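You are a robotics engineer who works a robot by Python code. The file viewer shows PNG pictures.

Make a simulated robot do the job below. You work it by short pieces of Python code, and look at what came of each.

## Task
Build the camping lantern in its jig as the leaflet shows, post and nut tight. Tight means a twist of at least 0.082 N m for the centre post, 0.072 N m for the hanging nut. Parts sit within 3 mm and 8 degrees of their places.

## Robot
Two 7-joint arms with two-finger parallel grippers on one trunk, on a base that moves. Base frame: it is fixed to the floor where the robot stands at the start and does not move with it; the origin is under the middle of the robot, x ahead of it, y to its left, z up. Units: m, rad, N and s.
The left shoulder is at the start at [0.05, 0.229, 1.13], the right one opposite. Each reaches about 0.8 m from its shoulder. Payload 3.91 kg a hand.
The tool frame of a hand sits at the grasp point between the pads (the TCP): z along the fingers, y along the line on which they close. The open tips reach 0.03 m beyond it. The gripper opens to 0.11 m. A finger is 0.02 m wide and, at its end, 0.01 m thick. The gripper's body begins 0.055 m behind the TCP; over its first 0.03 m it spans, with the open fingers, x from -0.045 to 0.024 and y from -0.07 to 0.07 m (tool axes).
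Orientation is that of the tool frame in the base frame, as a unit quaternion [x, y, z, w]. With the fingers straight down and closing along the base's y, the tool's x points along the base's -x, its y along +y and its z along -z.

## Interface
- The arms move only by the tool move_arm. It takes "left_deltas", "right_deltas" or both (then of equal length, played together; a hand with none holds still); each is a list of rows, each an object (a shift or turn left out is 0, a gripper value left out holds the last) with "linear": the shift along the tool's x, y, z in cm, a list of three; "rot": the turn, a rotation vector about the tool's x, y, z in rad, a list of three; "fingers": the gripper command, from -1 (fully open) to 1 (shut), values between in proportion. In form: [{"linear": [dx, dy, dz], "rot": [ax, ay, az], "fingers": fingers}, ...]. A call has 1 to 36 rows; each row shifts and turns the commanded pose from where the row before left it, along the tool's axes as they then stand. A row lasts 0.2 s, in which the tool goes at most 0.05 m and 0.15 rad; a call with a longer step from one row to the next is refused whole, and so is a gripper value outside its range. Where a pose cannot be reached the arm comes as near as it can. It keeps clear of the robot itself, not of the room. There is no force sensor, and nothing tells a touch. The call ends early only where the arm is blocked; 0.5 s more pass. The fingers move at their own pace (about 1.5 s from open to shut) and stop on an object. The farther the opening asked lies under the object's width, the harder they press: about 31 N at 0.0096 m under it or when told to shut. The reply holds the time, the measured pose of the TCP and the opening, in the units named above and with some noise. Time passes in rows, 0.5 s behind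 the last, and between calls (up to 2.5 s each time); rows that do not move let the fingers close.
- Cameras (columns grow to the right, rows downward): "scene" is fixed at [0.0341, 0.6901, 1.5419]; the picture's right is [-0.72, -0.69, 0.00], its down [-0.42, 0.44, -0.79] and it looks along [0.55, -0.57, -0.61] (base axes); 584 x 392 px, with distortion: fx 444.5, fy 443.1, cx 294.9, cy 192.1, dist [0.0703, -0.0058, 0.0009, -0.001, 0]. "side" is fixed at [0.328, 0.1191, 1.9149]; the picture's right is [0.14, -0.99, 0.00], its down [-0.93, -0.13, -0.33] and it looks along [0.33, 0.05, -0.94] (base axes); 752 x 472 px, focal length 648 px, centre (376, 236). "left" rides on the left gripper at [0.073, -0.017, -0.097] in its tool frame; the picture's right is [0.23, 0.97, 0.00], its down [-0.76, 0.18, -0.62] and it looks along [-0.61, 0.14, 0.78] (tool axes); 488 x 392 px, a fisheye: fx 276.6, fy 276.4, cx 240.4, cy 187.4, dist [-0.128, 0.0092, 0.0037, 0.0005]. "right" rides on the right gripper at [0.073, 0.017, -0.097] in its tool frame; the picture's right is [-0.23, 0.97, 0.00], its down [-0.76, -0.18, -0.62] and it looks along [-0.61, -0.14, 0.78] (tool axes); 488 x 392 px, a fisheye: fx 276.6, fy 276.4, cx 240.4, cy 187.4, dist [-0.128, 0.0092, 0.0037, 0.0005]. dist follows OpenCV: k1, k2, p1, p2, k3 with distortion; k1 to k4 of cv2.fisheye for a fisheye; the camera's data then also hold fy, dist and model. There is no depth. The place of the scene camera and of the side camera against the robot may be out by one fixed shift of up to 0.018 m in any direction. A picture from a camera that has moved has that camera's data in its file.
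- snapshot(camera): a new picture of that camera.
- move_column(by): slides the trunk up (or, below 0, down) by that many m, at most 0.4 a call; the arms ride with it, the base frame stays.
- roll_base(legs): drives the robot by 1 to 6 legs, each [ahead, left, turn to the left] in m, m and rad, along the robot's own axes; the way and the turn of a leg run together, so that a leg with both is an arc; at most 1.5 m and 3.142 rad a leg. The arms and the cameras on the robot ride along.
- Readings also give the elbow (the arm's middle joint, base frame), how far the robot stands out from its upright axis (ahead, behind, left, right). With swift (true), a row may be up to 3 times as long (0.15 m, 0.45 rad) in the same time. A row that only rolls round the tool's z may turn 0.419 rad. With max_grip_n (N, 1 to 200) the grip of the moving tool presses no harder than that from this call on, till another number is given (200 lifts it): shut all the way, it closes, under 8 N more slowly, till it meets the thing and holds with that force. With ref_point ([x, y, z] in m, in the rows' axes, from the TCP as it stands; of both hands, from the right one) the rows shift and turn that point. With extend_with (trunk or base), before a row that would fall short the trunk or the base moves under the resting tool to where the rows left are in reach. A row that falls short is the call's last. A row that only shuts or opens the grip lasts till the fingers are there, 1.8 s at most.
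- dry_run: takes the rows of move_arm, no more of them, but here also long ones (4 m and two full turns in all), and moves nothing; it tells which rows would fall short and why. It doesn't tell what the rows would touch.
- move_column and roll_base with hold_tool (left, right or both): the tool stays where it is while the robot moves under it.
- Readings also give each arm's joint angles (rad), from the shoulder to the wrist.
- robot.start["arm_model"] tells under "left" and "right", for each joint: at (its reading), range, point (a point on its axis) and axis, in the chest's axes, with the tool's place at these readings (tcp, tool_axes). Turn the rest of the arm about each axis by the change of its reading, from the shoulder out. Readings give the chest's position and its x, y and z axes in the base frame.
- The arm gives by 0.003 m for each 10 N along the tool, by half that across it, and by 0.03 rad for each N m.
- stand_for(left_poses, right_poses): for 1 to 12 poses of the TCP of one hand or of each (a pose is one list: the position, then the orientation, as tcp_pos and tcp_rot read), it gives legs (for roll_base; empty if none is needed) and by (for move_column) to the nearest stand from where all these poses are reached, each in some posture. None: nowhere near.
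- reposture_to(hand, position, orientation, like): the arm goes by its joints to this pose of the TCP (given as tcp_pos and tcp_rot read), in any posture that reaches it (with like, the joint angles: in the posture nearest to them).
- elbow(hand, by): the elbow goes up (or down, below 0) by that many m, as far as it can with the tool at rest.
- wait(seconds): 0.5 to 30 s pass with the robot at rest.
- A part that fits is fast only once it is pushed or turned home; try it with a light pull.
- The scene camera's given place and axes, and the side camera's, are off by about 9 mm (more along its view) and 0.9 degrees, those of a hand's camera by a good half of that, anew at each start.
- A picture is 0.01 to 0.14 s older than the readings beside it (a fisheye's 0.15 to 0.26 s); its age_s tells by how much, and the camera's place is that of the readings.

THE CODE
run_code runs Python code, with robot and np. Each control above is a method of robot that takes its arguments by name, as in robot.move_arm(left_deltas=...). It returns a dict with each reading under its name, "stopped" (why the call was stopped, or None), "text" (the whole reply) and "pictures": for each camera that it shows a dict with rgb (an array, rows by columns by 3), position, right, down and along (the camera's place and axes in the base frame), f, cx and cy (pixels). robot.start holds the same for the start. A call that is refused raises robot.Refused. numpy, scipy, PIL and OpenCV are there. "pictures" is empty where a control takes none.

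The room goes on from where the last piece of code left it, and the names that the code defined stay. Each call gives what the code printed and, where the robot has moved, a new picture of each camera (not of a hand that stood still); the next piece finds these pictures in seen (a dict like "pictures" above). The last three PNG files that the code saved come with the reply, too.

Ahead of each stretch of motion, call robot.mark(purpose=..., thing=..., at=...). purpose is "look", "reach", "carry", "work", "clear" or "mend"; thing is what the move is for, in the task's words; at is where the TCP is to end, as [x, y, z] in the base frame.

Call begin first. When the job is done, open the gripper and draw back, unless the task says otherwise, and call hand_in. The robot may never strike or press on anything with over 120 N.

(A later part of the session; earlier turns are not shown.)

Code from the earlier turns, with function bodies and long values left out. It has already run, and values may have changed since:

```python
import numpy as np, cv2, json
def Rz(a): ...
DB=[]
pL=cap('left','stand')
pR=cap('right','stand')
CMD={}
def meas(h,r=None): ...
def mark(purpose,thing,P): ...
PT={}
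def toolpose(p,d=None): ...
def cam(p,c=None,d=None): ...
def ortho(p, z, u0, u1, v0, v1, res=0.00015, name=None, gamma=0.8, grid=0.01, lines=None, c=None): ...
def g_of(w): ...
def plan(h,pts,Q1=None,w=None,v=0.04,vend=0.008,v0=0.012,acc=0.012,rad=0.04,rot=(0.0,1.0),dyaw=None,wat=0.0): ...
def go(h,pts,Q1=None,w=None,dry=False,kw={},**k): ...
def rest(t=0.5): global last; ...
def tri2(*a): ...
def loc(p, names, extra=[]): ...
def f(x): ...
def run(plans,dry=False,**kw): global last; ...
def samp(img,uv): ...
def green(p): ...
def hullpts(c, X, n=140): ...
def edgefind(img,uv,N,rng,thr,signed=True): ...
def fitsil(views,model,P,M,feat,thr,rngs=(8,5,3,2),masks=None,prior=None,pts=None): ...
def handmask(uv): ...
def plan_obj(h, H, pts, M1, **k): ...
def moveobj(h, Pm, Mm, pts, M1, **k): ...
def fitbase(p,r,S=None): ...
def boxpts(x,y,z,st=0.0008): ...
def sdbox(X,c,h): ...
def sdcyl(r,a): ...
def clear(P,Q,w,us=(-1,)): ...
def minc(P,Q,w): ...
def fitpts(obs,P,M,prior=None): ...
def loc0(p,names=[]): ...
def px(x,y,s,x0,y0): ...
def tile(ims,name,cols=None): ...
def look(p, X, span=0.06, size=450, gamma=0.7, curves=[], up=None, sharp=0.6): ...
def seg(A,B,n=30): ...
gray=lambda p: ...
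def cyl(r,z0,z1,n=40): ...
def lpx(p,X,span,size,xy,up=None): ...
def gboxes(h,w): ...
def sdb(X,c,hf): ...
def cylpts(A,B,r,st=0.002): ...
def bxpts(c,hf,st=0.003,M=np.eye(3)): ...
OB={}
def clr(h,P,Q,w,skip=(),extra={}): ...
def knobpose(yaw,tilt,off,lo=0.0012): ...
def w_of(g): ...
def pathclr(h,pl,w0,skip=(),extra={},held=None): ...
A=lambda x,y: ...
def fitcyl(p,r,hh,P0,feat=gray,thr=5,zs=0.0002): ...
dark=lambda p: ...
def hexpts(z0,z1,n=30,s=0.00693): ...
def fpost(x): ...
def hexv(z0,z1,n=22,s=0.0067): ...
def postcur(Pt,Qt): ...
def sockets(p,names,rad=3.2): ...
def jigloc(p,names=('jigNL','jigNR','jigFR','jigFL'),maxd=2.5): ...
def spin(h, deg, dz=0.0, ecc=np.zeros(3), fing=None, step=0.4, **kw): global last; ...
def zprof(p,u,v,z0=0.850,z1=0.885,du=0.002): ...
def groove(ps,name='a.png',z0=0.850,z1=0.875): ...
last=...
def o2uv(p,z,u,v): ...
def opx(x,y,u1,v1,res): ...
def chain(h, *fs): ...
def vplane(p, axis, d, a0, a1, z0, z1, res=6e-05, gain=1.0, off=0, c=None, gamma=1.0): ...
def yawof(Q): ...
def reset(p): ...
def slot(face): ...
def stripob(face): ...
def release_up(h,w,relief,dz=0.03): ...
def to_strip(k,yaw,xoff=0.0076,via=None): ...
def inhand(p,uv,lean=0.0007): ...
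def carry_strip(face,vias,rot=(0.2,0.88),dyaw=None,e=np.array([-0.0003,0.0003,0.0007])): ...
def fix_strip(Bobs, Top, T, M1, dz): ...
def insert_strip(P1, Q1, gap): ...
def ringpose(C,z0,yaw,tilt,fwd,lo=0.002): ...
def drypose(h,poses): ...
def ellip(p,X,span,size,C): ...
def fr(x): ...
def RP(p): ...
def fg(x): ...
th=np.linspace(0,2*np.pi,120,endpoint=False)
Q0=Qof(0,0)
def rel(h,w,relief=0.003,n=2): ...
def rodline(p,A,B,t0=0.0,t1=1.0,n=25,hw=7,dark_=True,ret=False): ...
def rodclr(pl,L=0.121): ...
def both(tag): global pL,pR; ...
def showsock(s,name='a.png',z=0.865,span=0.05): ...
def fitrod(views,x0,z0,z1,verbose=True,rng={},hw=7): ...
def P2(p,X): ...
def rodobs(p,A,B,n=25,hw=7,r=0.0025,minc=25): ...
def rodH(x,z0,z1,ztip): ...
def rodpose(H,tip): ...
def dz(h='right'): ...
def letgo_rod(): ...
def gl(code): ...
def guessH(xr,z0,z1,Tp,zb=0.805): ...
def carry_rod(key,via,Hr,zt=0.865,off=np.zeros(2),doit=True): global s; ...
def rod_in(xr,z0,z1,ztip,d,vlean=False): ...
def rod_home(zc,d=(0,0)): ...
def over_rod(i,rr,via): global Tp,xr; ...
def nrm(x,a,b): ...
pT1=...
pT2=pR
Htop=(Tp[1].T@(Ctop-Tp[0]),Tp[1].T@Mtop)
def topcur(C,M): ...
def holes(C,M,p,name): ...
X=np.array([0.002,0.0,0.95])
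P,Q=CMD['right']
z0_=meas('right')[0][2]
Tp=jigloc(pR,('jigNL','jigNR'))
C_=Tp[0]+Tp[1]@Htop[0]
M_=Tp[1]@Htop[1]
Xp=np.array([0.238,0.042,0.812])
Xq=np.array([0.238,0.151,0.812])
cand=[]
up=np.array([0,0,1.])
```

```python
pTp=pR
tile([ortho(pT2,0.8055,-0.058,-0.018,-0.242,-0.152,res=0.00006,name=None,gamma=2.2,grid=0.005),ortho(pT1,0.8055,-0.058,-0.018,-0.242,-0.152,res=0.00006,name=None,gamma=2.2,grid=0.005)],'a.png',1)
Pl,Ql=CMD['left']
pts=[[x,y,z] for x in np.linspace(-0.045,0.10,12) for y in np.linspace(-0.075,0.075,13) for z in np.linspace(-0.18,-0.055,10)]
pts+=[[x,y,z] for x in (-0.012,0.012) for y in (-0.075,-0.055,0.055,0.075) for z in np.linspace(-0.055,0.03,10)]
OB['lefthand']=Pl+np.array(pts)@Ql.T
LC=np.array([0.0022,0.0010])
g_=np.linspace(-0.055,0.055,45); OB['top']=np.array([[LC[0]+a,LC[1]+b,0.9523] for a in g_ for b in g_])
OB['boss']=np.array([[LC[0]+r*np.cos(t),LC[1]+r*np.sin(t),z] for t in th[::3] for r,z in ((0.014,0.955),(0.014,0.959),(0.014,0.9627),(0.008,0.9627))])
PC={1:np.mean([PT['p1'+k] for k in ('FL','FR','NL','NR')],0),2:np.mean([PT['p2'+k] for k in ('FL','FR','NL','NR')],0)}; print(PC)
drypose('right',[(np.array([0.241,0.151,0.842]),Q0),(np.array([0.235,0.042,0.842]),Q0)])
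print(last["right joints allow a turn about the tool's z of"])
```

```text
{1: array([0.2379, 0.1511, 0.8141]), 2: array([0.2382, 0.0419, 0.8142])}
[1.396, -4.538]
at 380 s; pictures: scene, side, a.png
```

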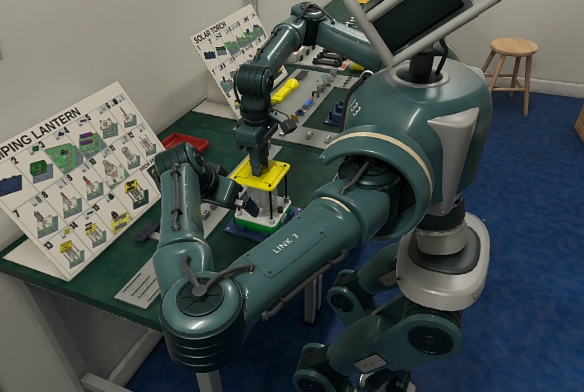

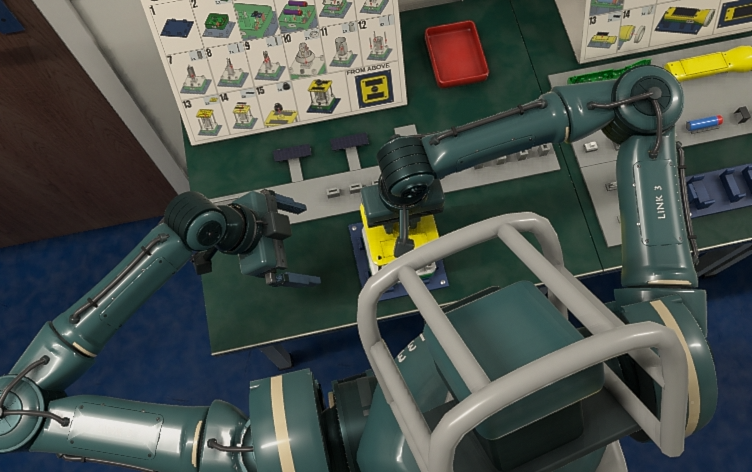

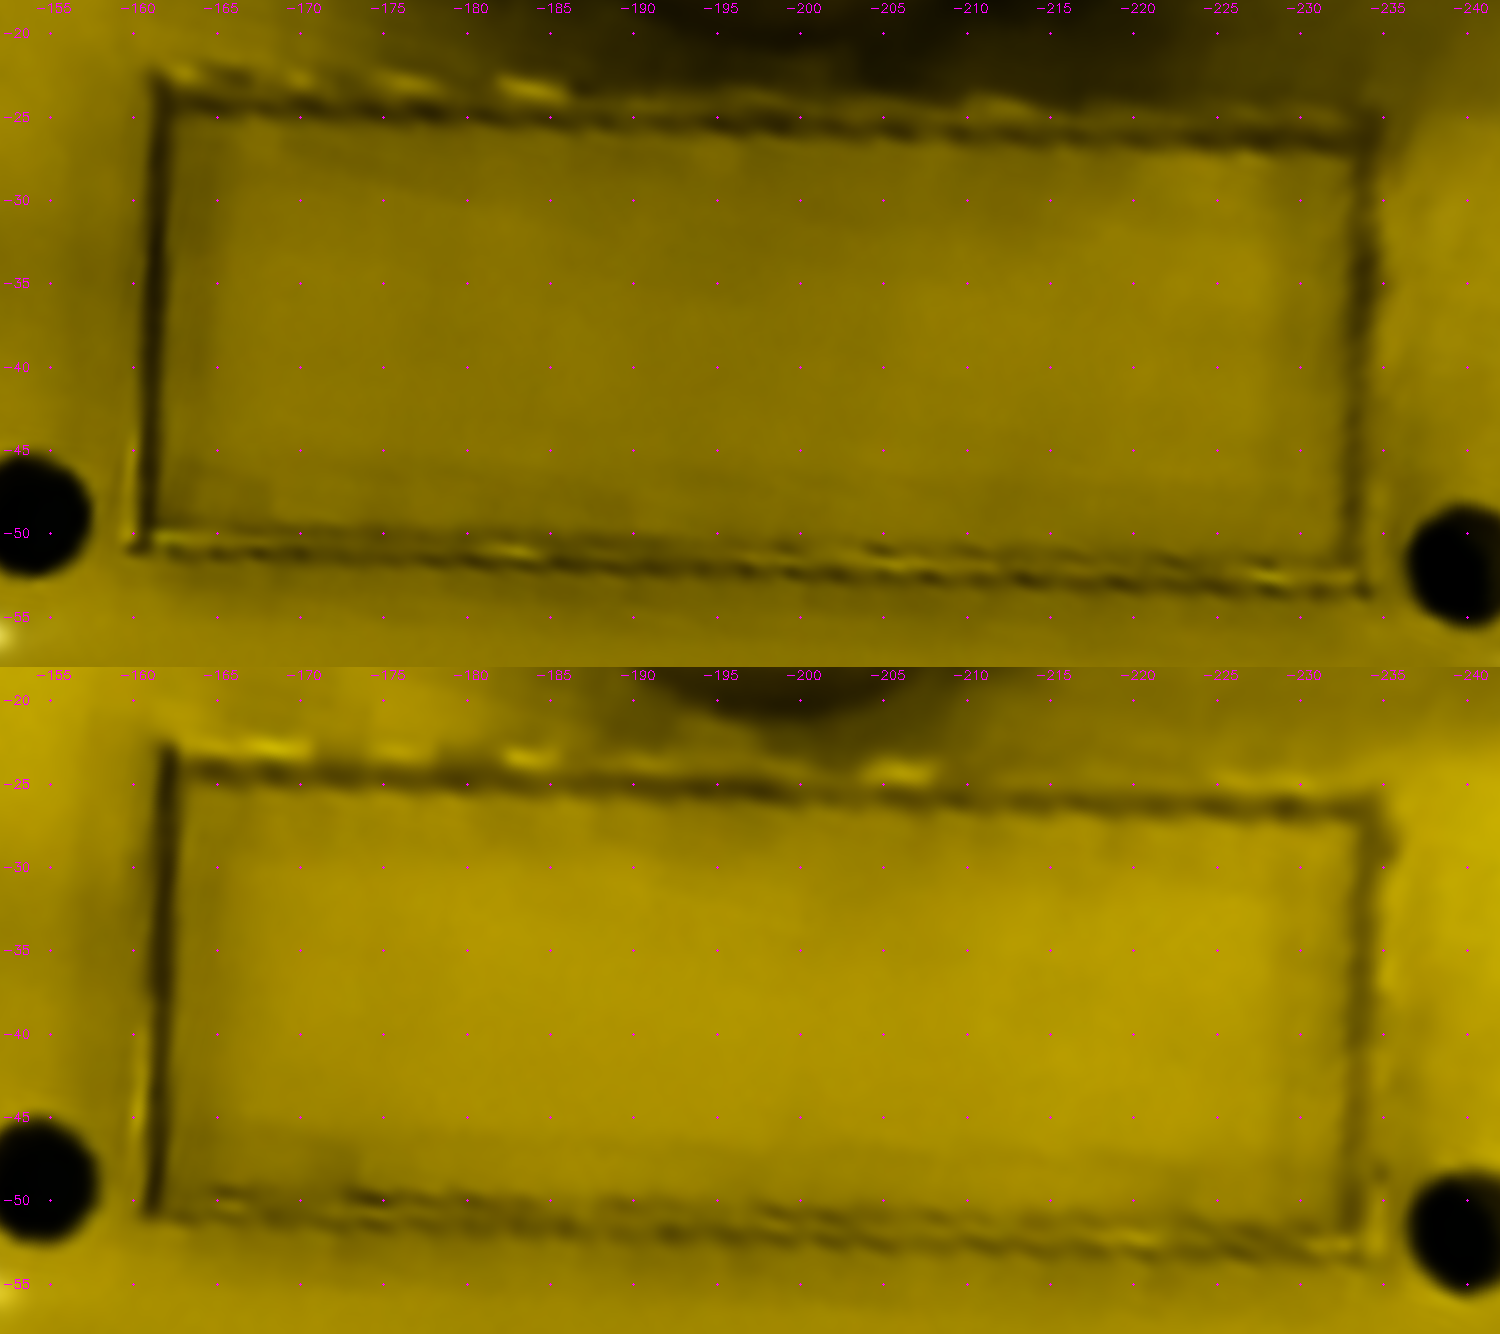

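```python
print(drypose('right',[(np.array([0.241,0.151,0.842]),Q0),(np.array([0.235,0.042,0.842]),Q0)]))
P,Q=CMD['right']
pl1=chain('right',lambda: rel('right',0.042,0.0045,1), lambda: plan('right',[[P[0],P[1],1.02]],Q,v=0.025,v0=0.006,vend=0.012))
print(pathclr('right',pl1,0.042)[:3])
mark('clear','yellow top',pl1[0][-1][0]); run({'right':pl1},max_grip_n=200)
both('top released'); pTr,pTl=pR,pL
Tp=jigloc(pR,('jigNL','jigNR'))
G=PC[2][:2]+[-0.003,0]
pl=plan('right',[[0.10,0.01,1.02],[G[0]-0.02,G[1],0.95],[G[0],G[1],0.89],[G[0],G[1],0.856]],Q0,w=0.084,wat=0.1,v=0.045)
pc=pathclr('right',pl,0.084); print(pc)
print(run({'right':pl},dry=True))
tile([ortho(pTr,0.9523,-0.06,0.065,-0.062,0.063,res=0.00016,name=None,gamma=1.4,grid=0.01),look(pL,X,span=0.16,size=781,gamma=1.2,up=np.array([0,0,1.]))],'a.png')
```

```text
right hand would fall short: row 1, 2 (row 1: joint 2 at its end (1 is at the shoulder); short by 0.069 m and 0.0 rad; another posture of the arm reaches the last pose; with extend_with the robot looks for a place from which the rows are in reach)
[(1.6, 'top', 'tip', [0.002, 0.0, 0.984]), (6.3, 'boss', 'tip', [0.002, 0.0, 0.984]), (7.3, 'globe', 'tip', [0.002, 0.0, 0.984])]
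right t 381.1 cmd [0.0022 0.0003 1.02  ] meas-cmd mm [-0.3  0.3 -0.5] rot mrad [ 3. -5.  2.] w 0.0424 q [1.861, 0.251, -1.599, 1.897, 1.841, -1.525, 1.634] stopped None
jigNL [1.2 0.6]; jigNR [0.7 0.7]; 
tool [   0.9   -0.2 1019.5] fit-cmd [-1.2 -0.5 -0.5] rot [ 3.  -4.   0.3] rms 0.23
[(33.0, 'rFL', 'tip', [0.047, 0.005, 1.02]), (33.1, 'rFR', 'tip', [0.047, 0.005, 1.02]), (37.5, 'top', 'tip', [0.019, 0.002, 1.02]), (39.1, 'boss', 'tip', [0.019, 0.002, 1.02])]
10 rows every row is in reach
None
at 381 s; pictures: scene, right, side, a.png
```

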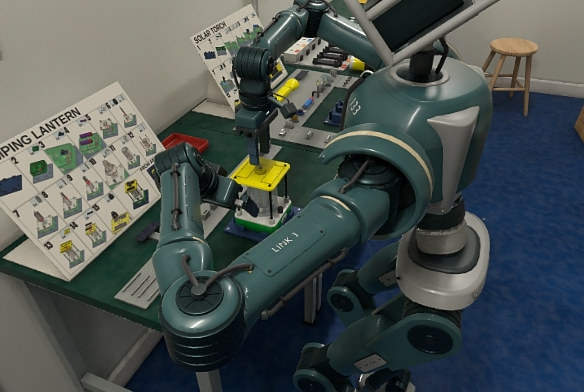

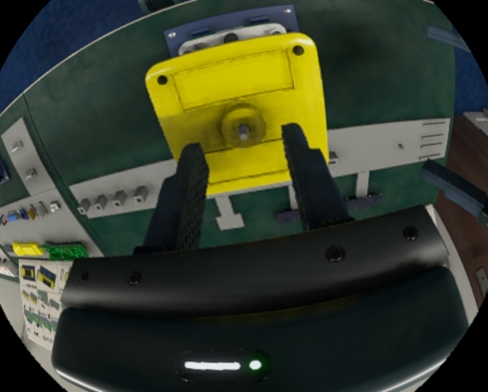

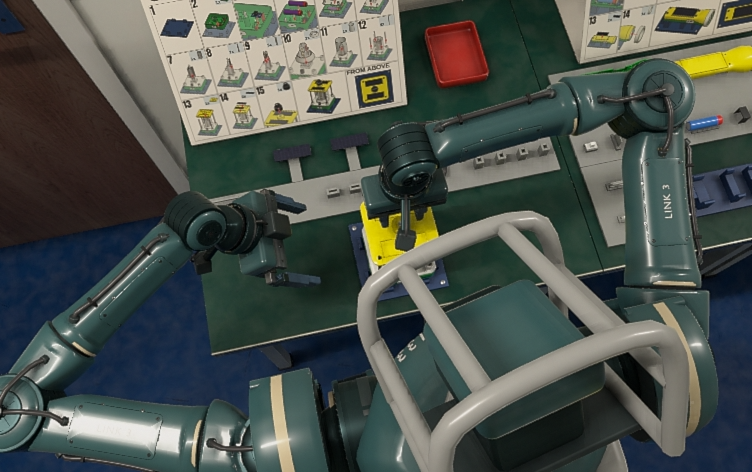

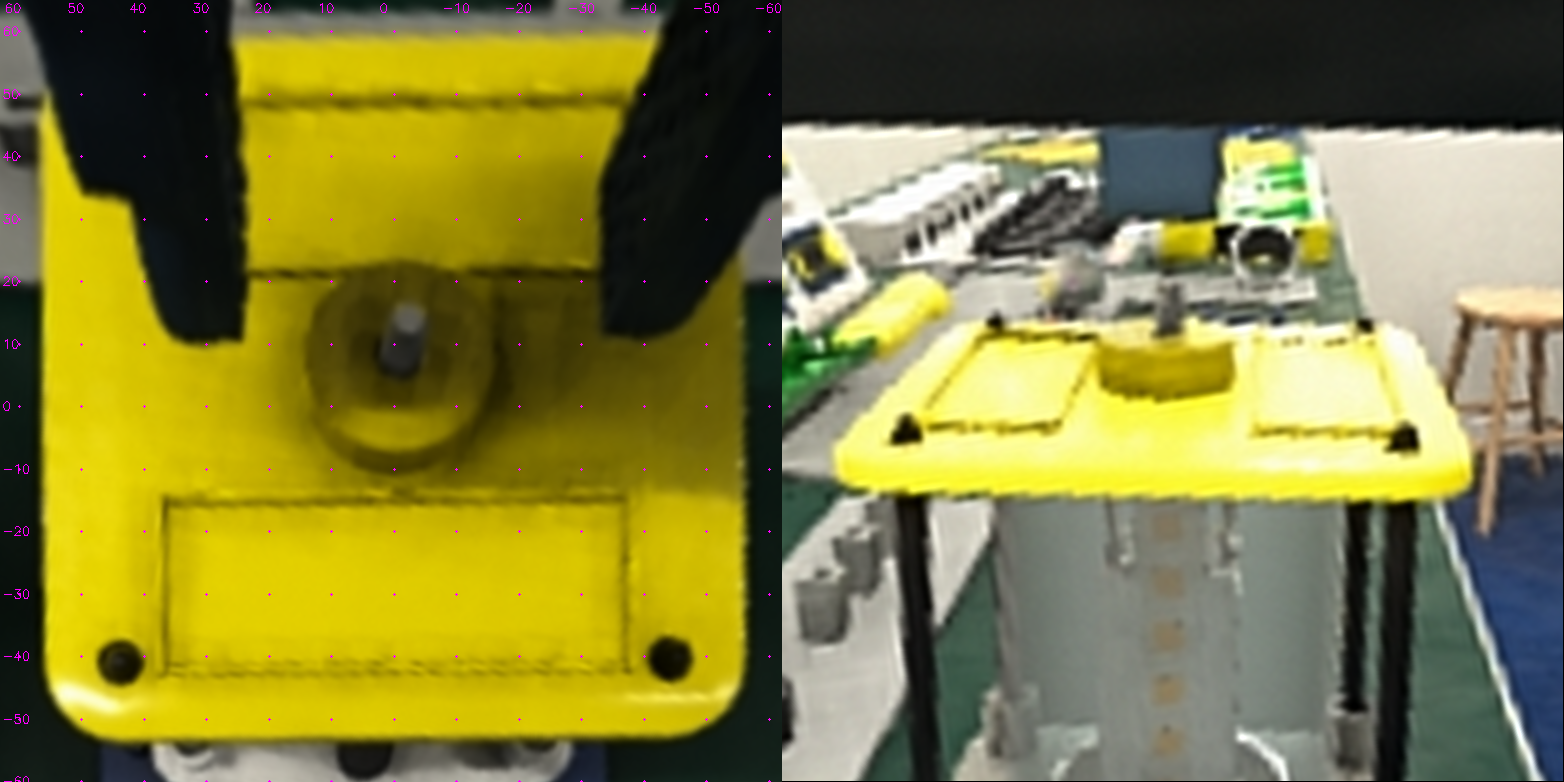

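```python
both('top released 2'); pTr,pTl=pR,pL
Tp=jigloc(pR,('jigNL','jigNR'))
tile([ortho(pTr,0.9523,-0.06,0.065,-0.062,0.063,res=0.00016,name=None,gamma=1.4,grid=0.01)],'b.png')
print(drypose('right',[(np.array([0.10,0.01,1.02]),Q0),(np.array([0.235,0.042,0.9]),Q0),(np.array([0.235,0.042,0.840]),Q0)]))
```

```text
jigNL [1.2 0.6]; jigNR [0.7 0.7]; 
tool [   0.9   -0.2 1019.5] fit-cmd [-1.2 -0.5 -0.5] rot [ 3.  -4.   0.3] rms 0.22
every row is in reach
at 381 s; pictures: scene, side, b.png
```

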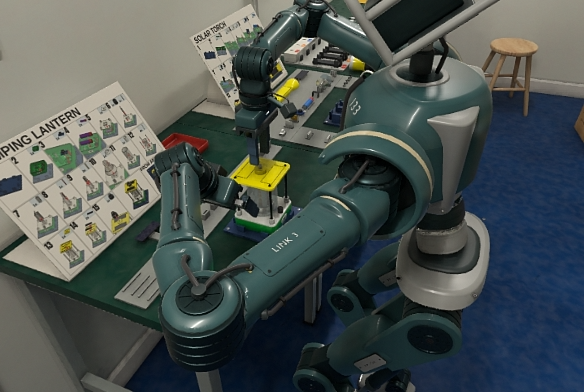

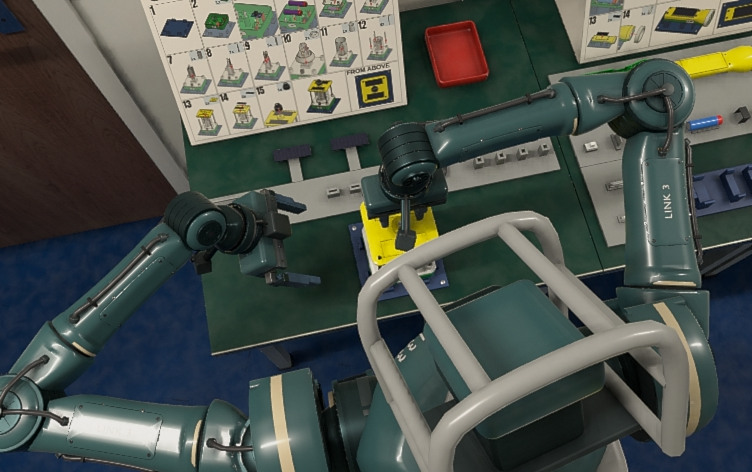

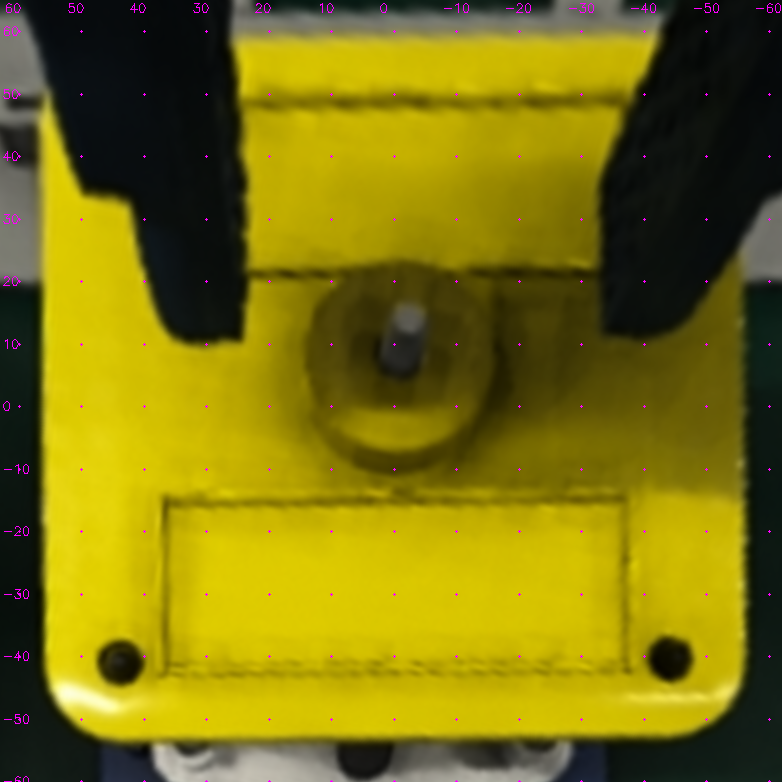

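```python
mark('reach','solar panel',[G[0],G[1],0.842])
run({'right':pl}); rest(0.5)
both('above panel 2'); pP1=pR
Tp=loc(pR,['t2L','t2R','t1L','t1R','padNL','padNR','padFL','padFR','jigFL','jigFR','p1NR','p1FR'])
tile([ortho(pR,0.8141,0.215,0.262,-0.005,0.09,res=0.00007,name=None,gamma=0.6,grid=0.005)],'a.png')
```

```text
right t 383.5 cmd [0.2352 0.0419 0.856 ] meas-cmd mm [-2.   0.9 -0.6] rot mrad [ 3. -5.  5.] w 0.0835 q [1.452, -0.262, -1.716, 0.466, 1.62, -1.415, 0.738] stopped None
t2L [-0.  0.]; t2R [-0.  0.]; t1L [0. 0.]; t1R [-1.2  1.4]; padNL [-0. -0.]; padNR [-0.  0.]; padFL [ 0. -0.]; padFR [-0.  0.]; p1NR [0.5 0.6]; p1FR [0. 0.]; 
tool [234.   42.2 856.2] fit-cmd [-1.1  0.3  0.2] rot [ 1.3 -3.1  4.3] rms 0.41
at 384 s; pictures: scene, right, side, a.png
```

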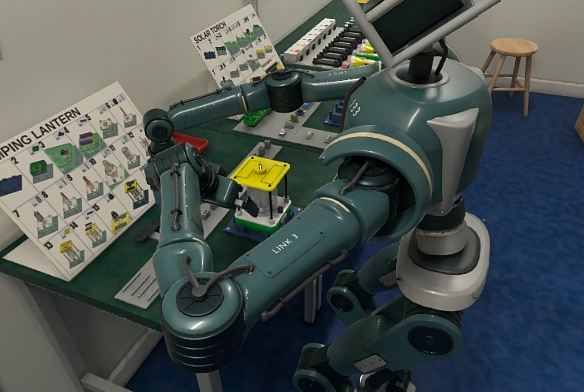

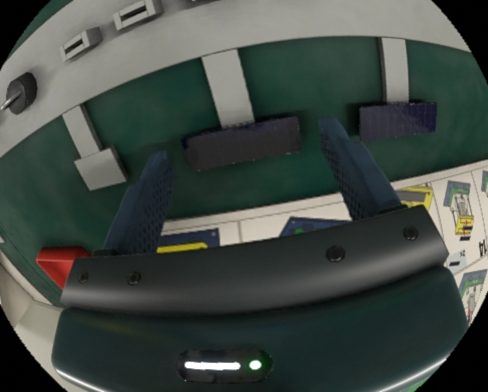

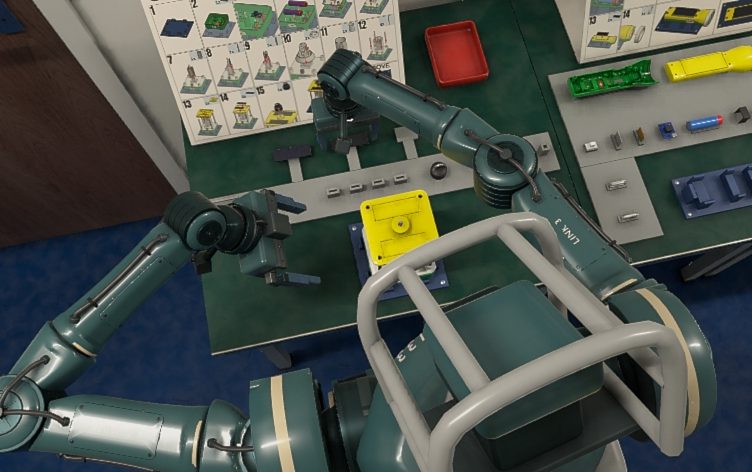

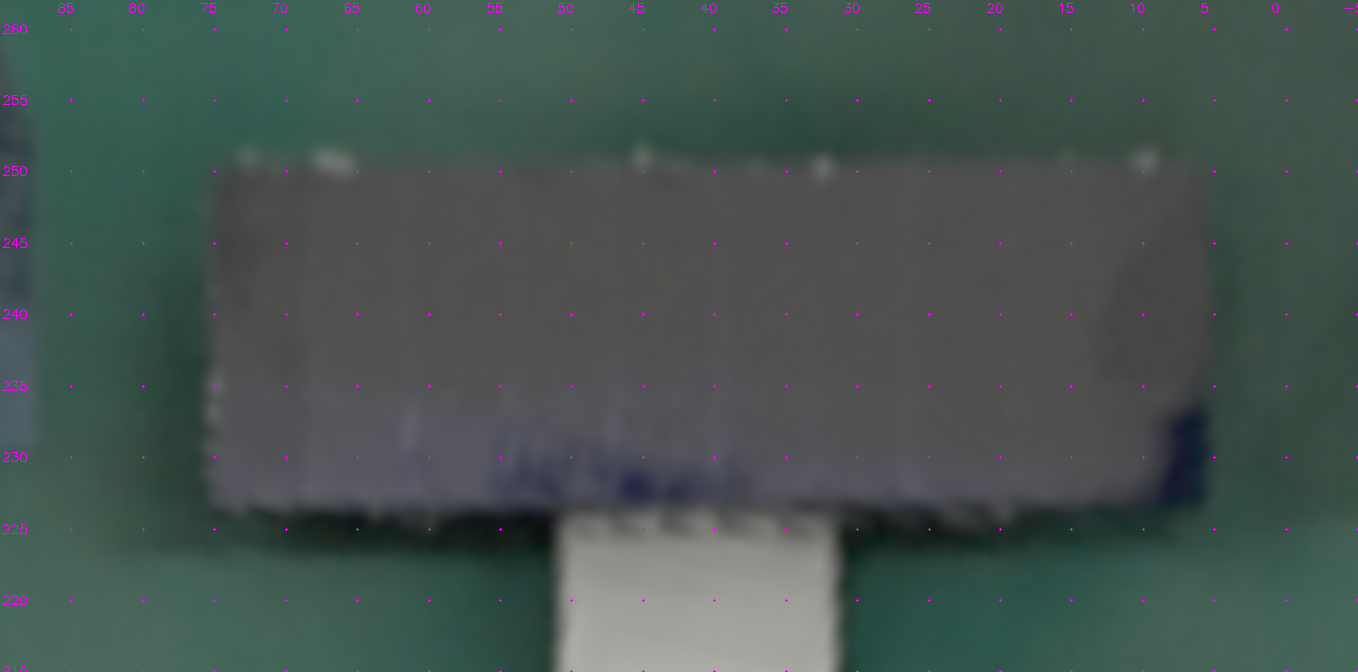

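```python
go('right',[[0.2367,0.0401,0.8420]],None,v=0.008,vend=0.003); rest(0.5)
both('at panel 2'); pP2=pR
Tp=loc(pR,['t2L','t2R','t1L','t1R','padNL','padNR','padFL','padFR','p1NR','p1FR'])
def fingercur(P,Q,w):
    cur=[]
    for sg in (-1,1):
        c4=np.array([[-0.01,sg*w/2,0.03],[0.01,sg*w/2,0.03],[0.01,sg*(w/2+0.01),0.03]])
        cur.append(P+np.vstack([np.linspace(c4[0],c4[1],11),np.linspace(c4[1],c4[2],6),np.linspace(c4[1],c4[1]-[0,0,0.01],6)])@Q.T)
    return cur
tile([ortho(pR,0.8141,0.215,0.262,-0.02,0.10,res=0.00008,name=None,gamma=0.6,grid=0.005)],'a.png')
Xp=np.array([0.238,0.04,0.815])
tile([look(pL,Xp,span=0.12,size=700,gamma=0.8,up=up),look(pL,Xp,span=0.12,size=700,gamma=0.8,up=up,curves=fingercur(*Tp,0.0838))],'b.png')
```

```text
right t 384.8 cmd [0.2367 0.0401 0.842 ] meas-cmd mm [-0.4  0.1  0. ] rot mrad [ 2. -2.  5.] w 0.0835 q [1.421, -0.293, -1.716, 0.384, 1.607, -1.398, 0.693] stopped None
t2L [0. 0.]; t2R [-0.  0.]; t1L [0. 0.]; t1R [0. 0.]; padNL [0. 0.]; padNR [ 0. -0.]; padFL [0. 0.]; padFR [0.3 0.7]; p1NR [-0.7 -0.1]; p1FR [0. 0.]; 
tool [236.3  39.8 842.3] fit-cmd [-0.4 -0.3  0.3] rot [ 1.7 -2.6  3.4] rms 0.21
at 385 s; pictures: scene, right, side, a.png, b.png
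```

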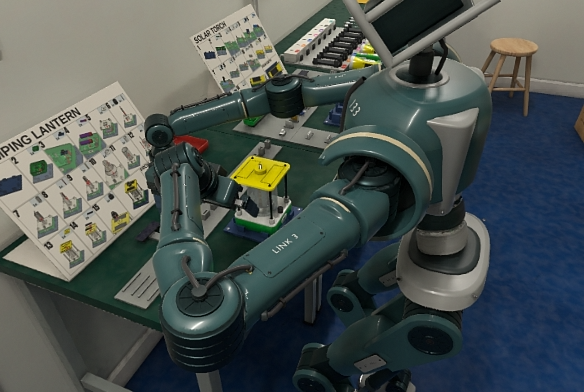

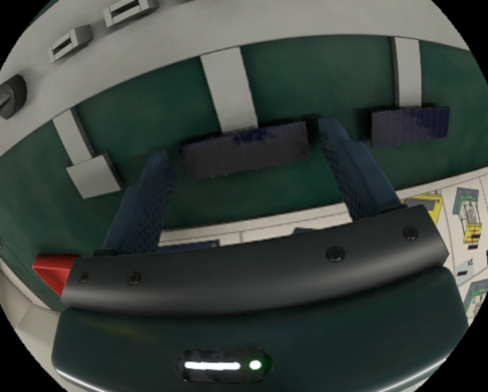

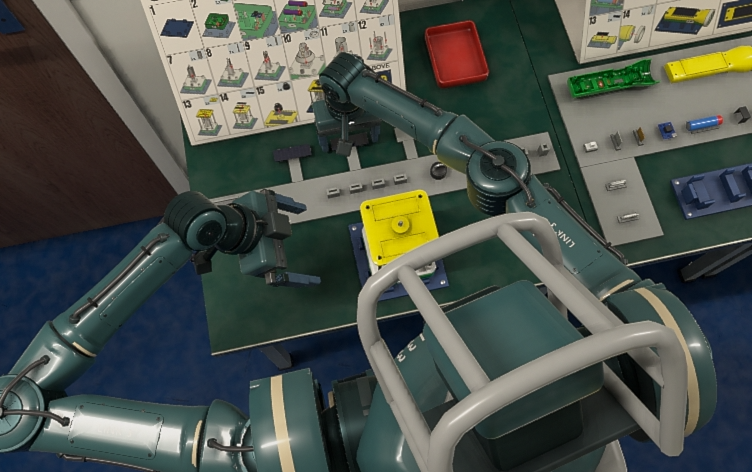

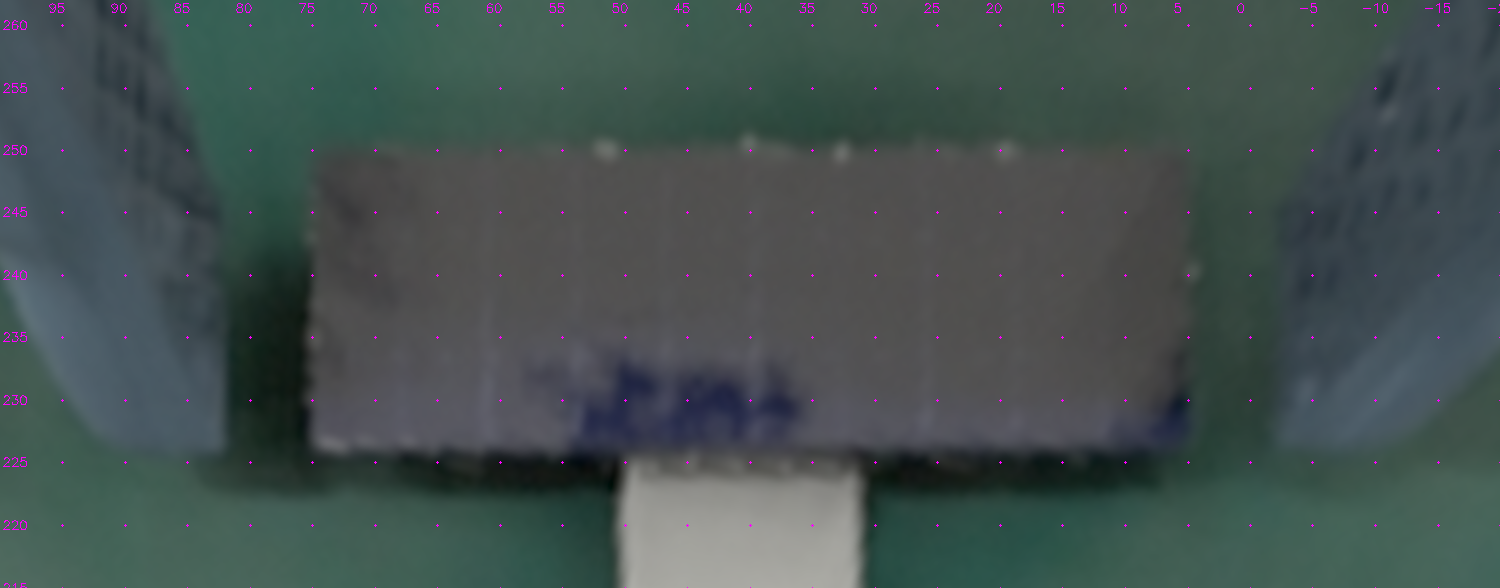

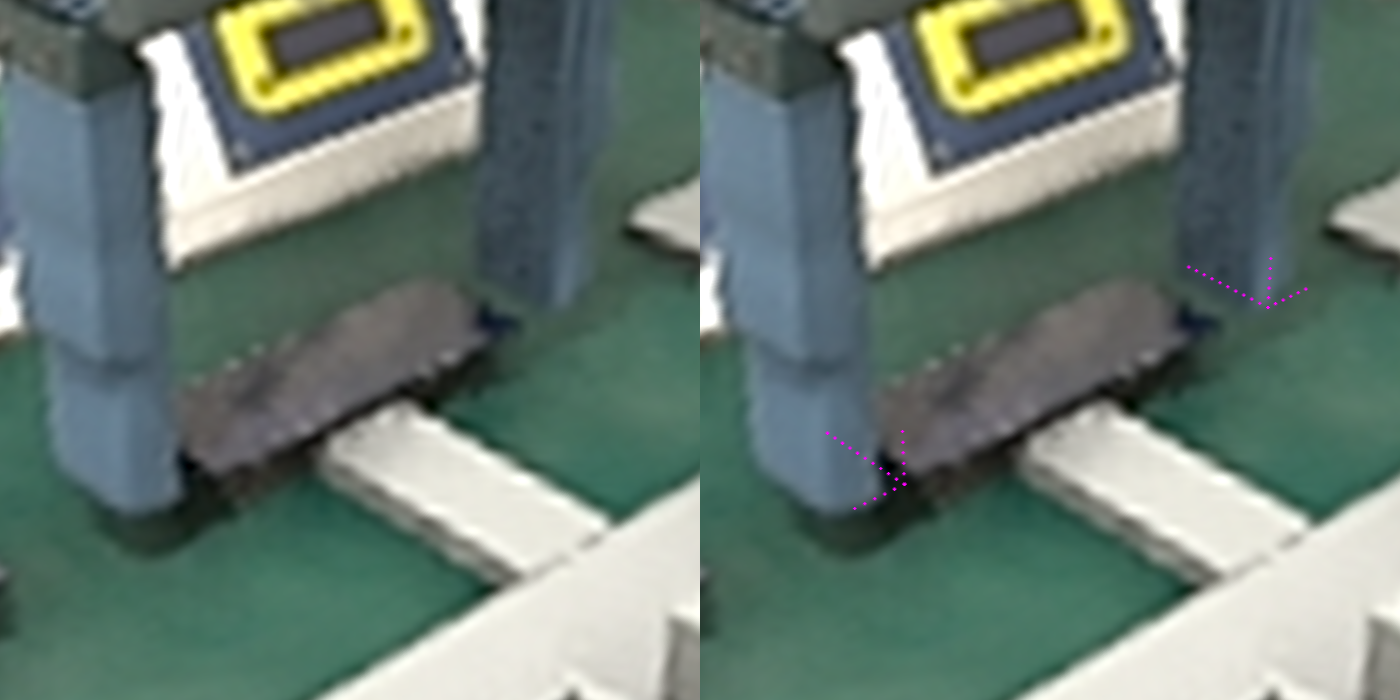

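```python
P,Q=CMD['right']; P1=P+[-0.0013,0.0002,0]
run({'right':([(P1,Q),(P1,Q)],[g_of(0.078),1.0])},max_grip_n=10); rest(0.5)
both('panel 2 gripped'); pP3=pR
Tp=loc(pR,['t2L','t2R','t1L','t1R','padNL','padNR','padFL','padFR','p1NR','p1FR'])
tile([ortho(pR,0.8141,0.215,0.262,-0.02,0.10,res=0.00008,name=None,gamma=0.6,grid=0.005)],'a.png')
```

```text
right t 386.7 cmd [0.2354 0.0403 0.842 ] meas-cmd mm [-1.7  2.   0.2] rot mrad [ 1. -4.  5.] w 0.0695 q [1.422, -0.279, -1.716, 0.419, 1.604, -1.396, 0.712] stopped None
t2L [0. 0.]; t2R [-0.  0.]; t1L [-1.7 -0. ]; t1R [-1.3 -0.3]; padNL [0. 0.]; padNR [ 0. -0.]; padFL [ 0. -0.]; padFR [0. 0.]; p1NR [0.7 0.5]; p1FR [-1.   0.4]; 
tool [234.3  41.4 841.9] fit-cmd [-1.1  1.1 -0.1] rot [ 0.8 -5.1  3.9] rms 0.5
at 387 s; pictures: scene, right, side, a.png
```

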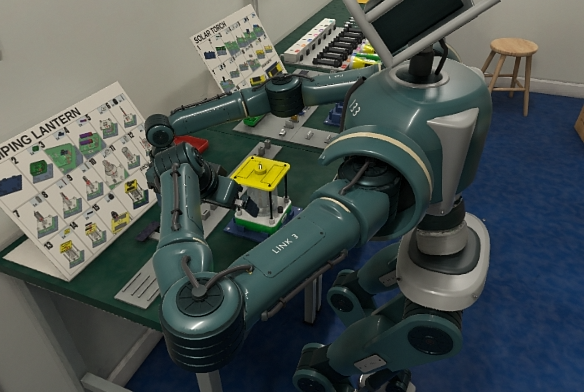

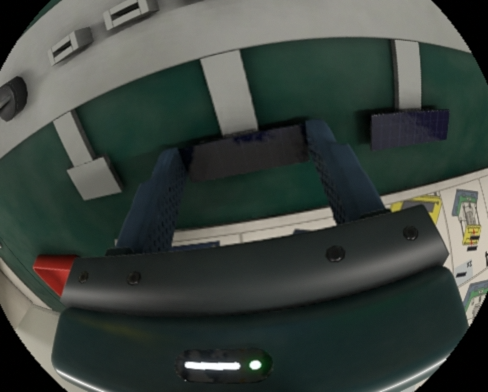

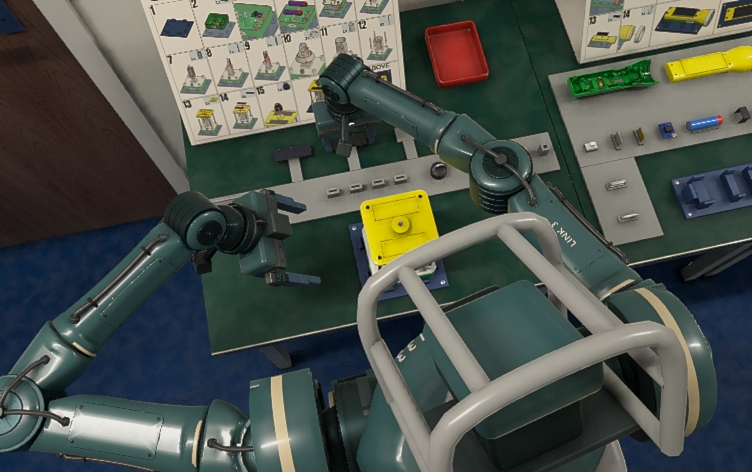

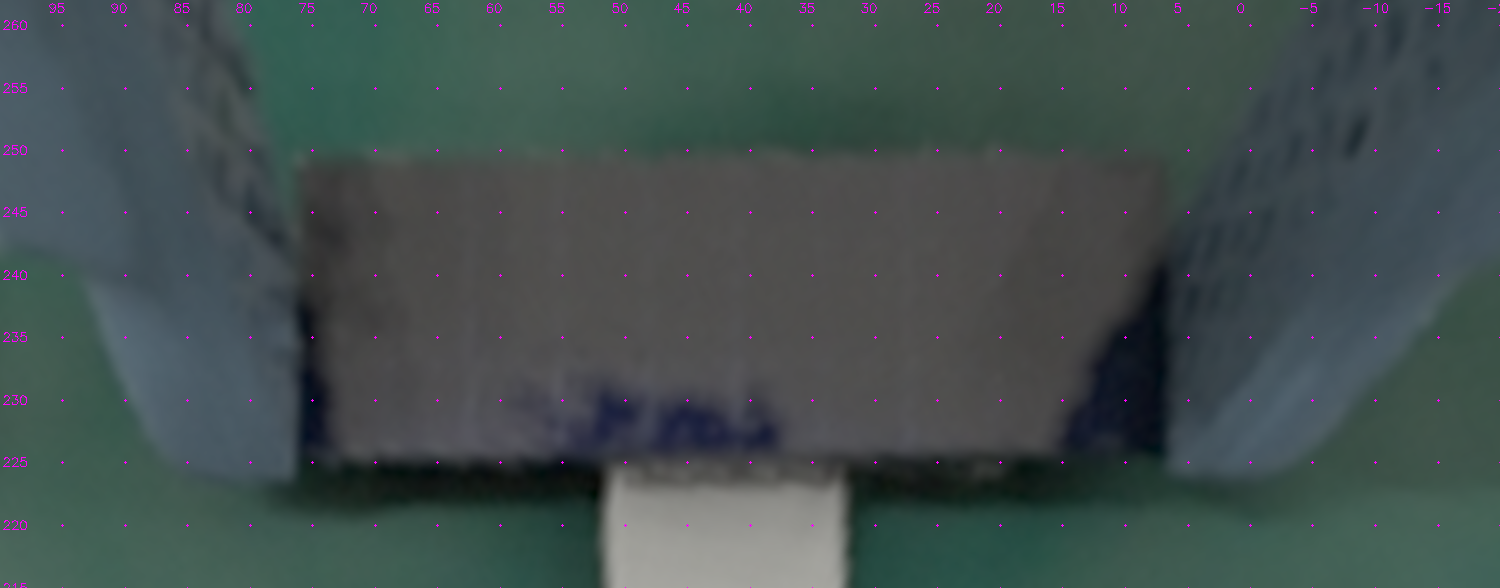

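```python
Cp=np.array([0.23755,0.04135,0.8141]); Mp=Rz(np.radians(0.3))
Hp=(Tp[1].T@(Cp-Tp[0]),Tp[1].T@Mp); print(Hp[0])
M1=Rz(np.radians(0.55)); PK={'F':LC+(M1@[0.031,0,0])[:2],'N':LC+(M1@[-0.031,0,0])[:2]}
k_=PK['F']
pl=plan_obj('right',Hp,[Cp+[0,0,0.04],[0.19,0.03,0.96],[0.11,0.012,0.98],[k_[0]+0.004,k_[1],0.977],[k_[0],k_[1],0.9615]],M1,v=0.035,v0=0.005,vend=0.005,rad=0.025)
for P_,Q_ in pl[0]: print(np.round(P_+Q_@Hp[0],4))
pc=pathclr('right',pl,0.0695); print(pc)
print(run({'right':pl},dry=True))
```

```text
[-0.0031 -0.      0.0278]
[0.2382 0.0405 0.8243]
[0.2367 0.0408 0.845 ]
[0.2284 0.0392 0.8744]
[0.2149 0.036  0.9045]
[0.2015 0.0327 0.9345]
[0.1814 0.0281 0.9596]
[0.1509 0.0212 0.9698]
[0.1194 0.0143 0.977 ]
[0.087  0.0086 0.979 ]
[0.0566 0.0042 0.9776]
[0.0378 0.0016 0.9703]
[0.0332 0.0013 0.9615]
[(4.5, 'rFL', 'tip', [0.03, 0.001, 0.989]), (5.0, 'rFR', 'tip', [0.03, 0.001, 0.989]), (6.9, 'top', 'tip', [0.03, 0.001, 0.989]), (12.4, 'globe', 'tip', [0.03, 0.001, 0.989])]
12 rows every row is in reach
None
at 387 s; pictures: scene, side
```

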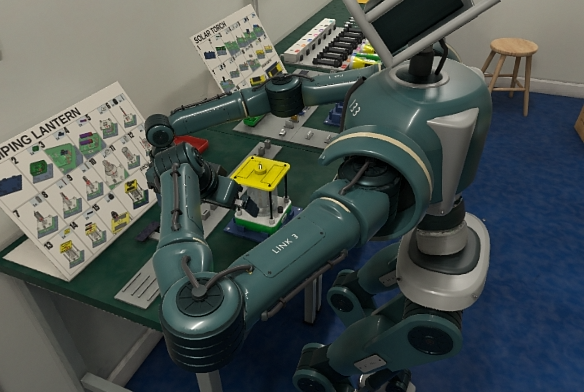

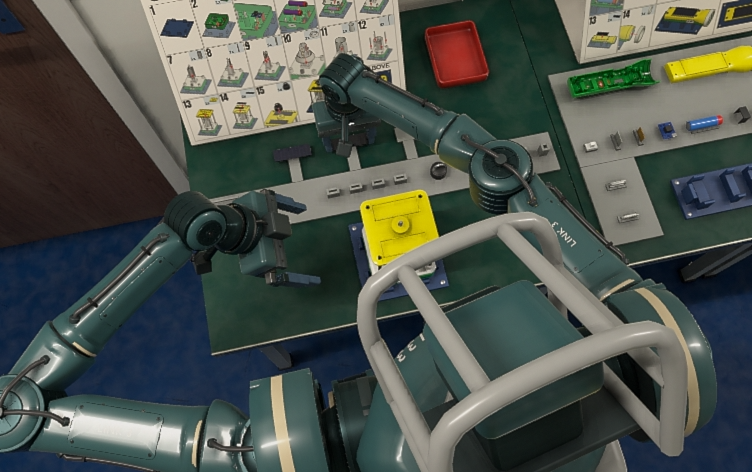

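```python
mark('carry','solar panel',[k_[0]-0.003,k_[1],0.9836])
run({'right':pl}); rest(0.5)
both('panel over far pocket'); pP4=pR
try: Tp=jigloc(pR,('jigNL','jigNR'))
except Exception as e: print(e); Tp=toolpose(pR)
print(Tp[0]+Tp[1]@Hp[0])
zp=(Tp[0]+Tp[1]@Hp[0])[2]
tile([ortho(pR,0.9530,-0.06,0.065,-0.062,0.063,res=0.00016,name=None,gamma=1.0,grid=0.01),ortho(pR,zp,-0.06,0.065,-0.062,0.063,res=0.00016,name=None,gamma=1.0,grid=0.01)],'a.png')
tile([look(pL,np.array([0.025,0.02,0.958]),span=0.08,size=900,gamma=1.2,up=up)],'b.png')
```

```text
right t 390.1 cmd [0.03   0.0013 0.9893] meas-cmd mm [-0.3 -0.2 -0.8] rot mrad [ 2. -4.  5.] w 0.0694 q [1.798, 0.246, -1.646, 1.824, 1.77, -1.497, 1.56] stopped None
jigNR [1.4 0.7]; 
tool [ 28.7   0.1 989.1] fit-cmd [-1.3 -1.1 -0.1] rot [-2.3 -2.7  3.9] rms 0.3
[0.032  0.0001 0.9614]
at 391 s; pictures: scene, right, side, a.png, b.png
```

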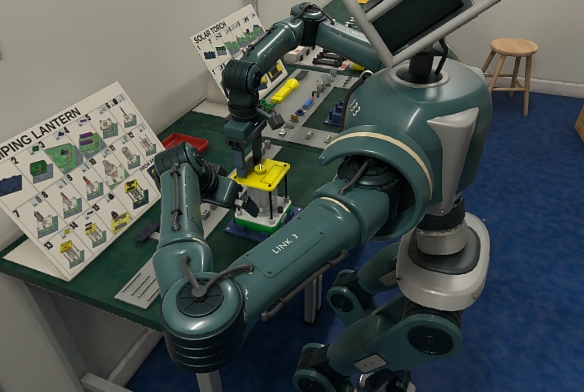

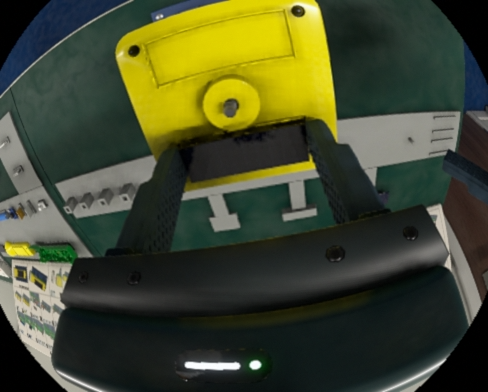

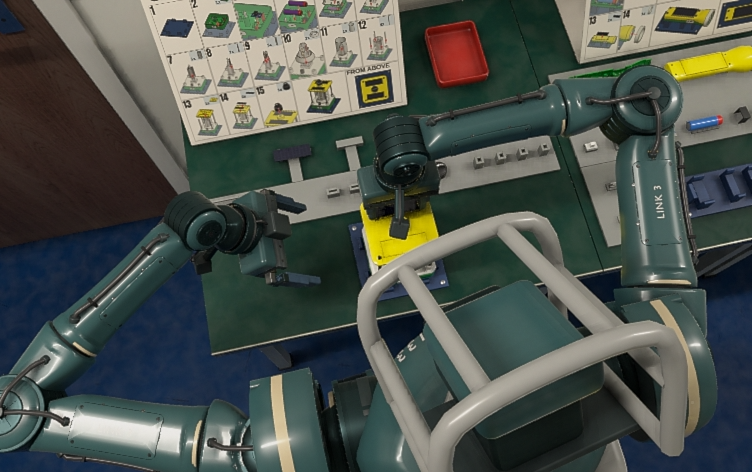

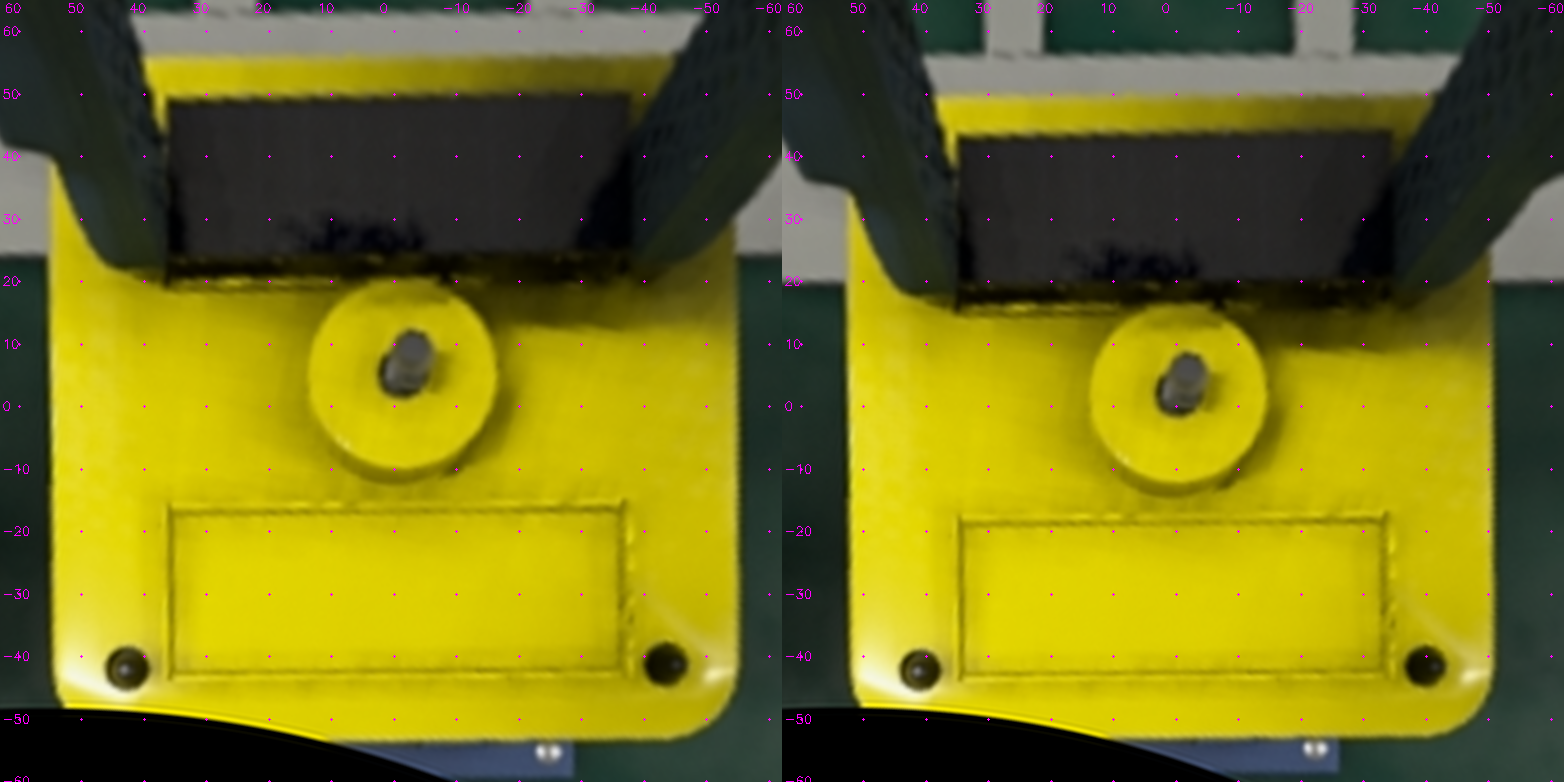

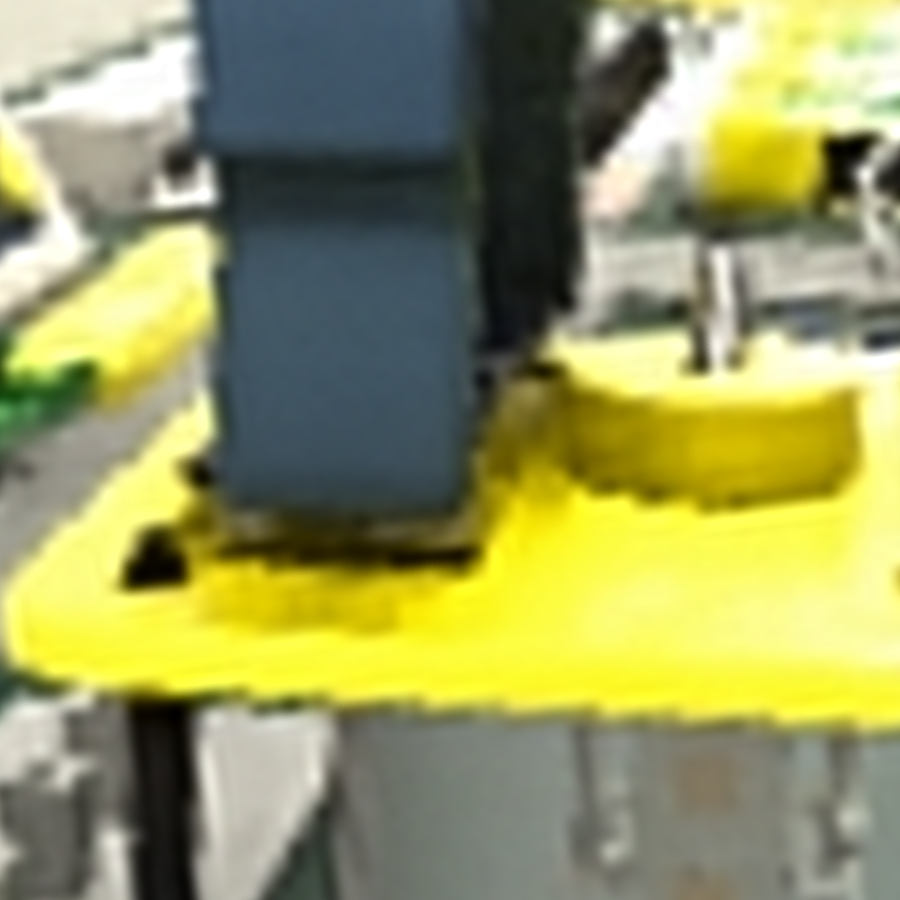

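```python
P,Q=CMD['right']; Q1=Rz(np.radians(-0.6))@Q
go('right',[P+[0.0006,0.0001,-0.0045]],Q1,v=0.002,v0=0.002,vend=0.0015); rest(0.5)
def pview(h,z0,z1,u0,u1,name='a.png',g=0.8):
    p=pR if h=='right' else pLh
    tile([ortho(p,z0,-0.05,0.06,-0.05,0.05,res=0.000135,name=None,gamma=1.0,grid=0.01),ortho(p,z1,-0.05,0.06,-0.05,0.05,res=0.000135,name=None,gamma=g,grid=0.01)],name)
both('panel at far pocket'); pP5=pR
try: Tp=jigloc(pR,('jigNL','jigNR'))
except Exception as e: print(e); Tp=toolpose(pR)
print(Tp[0]+Tp[1]@Hp[0]); zp=(Tp[0]+Tp[1]@Hp[0])[2]
pview('right',0.953,zp,0,0)
tile([ortho(pR,0.9545,0.012,0.052,-0.045,0.045,res=0.00006,name=None,gamma=0.55,grid=0.005)],'c.png')
tile([look(pL,np.array([0.025,0.02,0.958]),span=0.08,size=900,gamma=1.2,up=up)],'b.png')
```

```text
right t 391.4 cmd [0.0306 0.0014 0.9848] meas-cmd mm [-1.1  1.2  0. ] rot mrad [-1. -5.  5.] w 0.0694 q [1.791, 0.244, -1.653, 1.82, 1.763, -1.494, 1.567] stopped None
jigNR [ 1.7 -0.2]; 
tool [ 29.5   0.1 985.1] fit-cmd [-1.1 -1.3  0.3] rot [-2.7 -3.9  4.7] rms 0.26
[ 0.0328 -0.      0.9574]
at 392 s; pictures: scene, right, side, a.png, c.png, b.png
```

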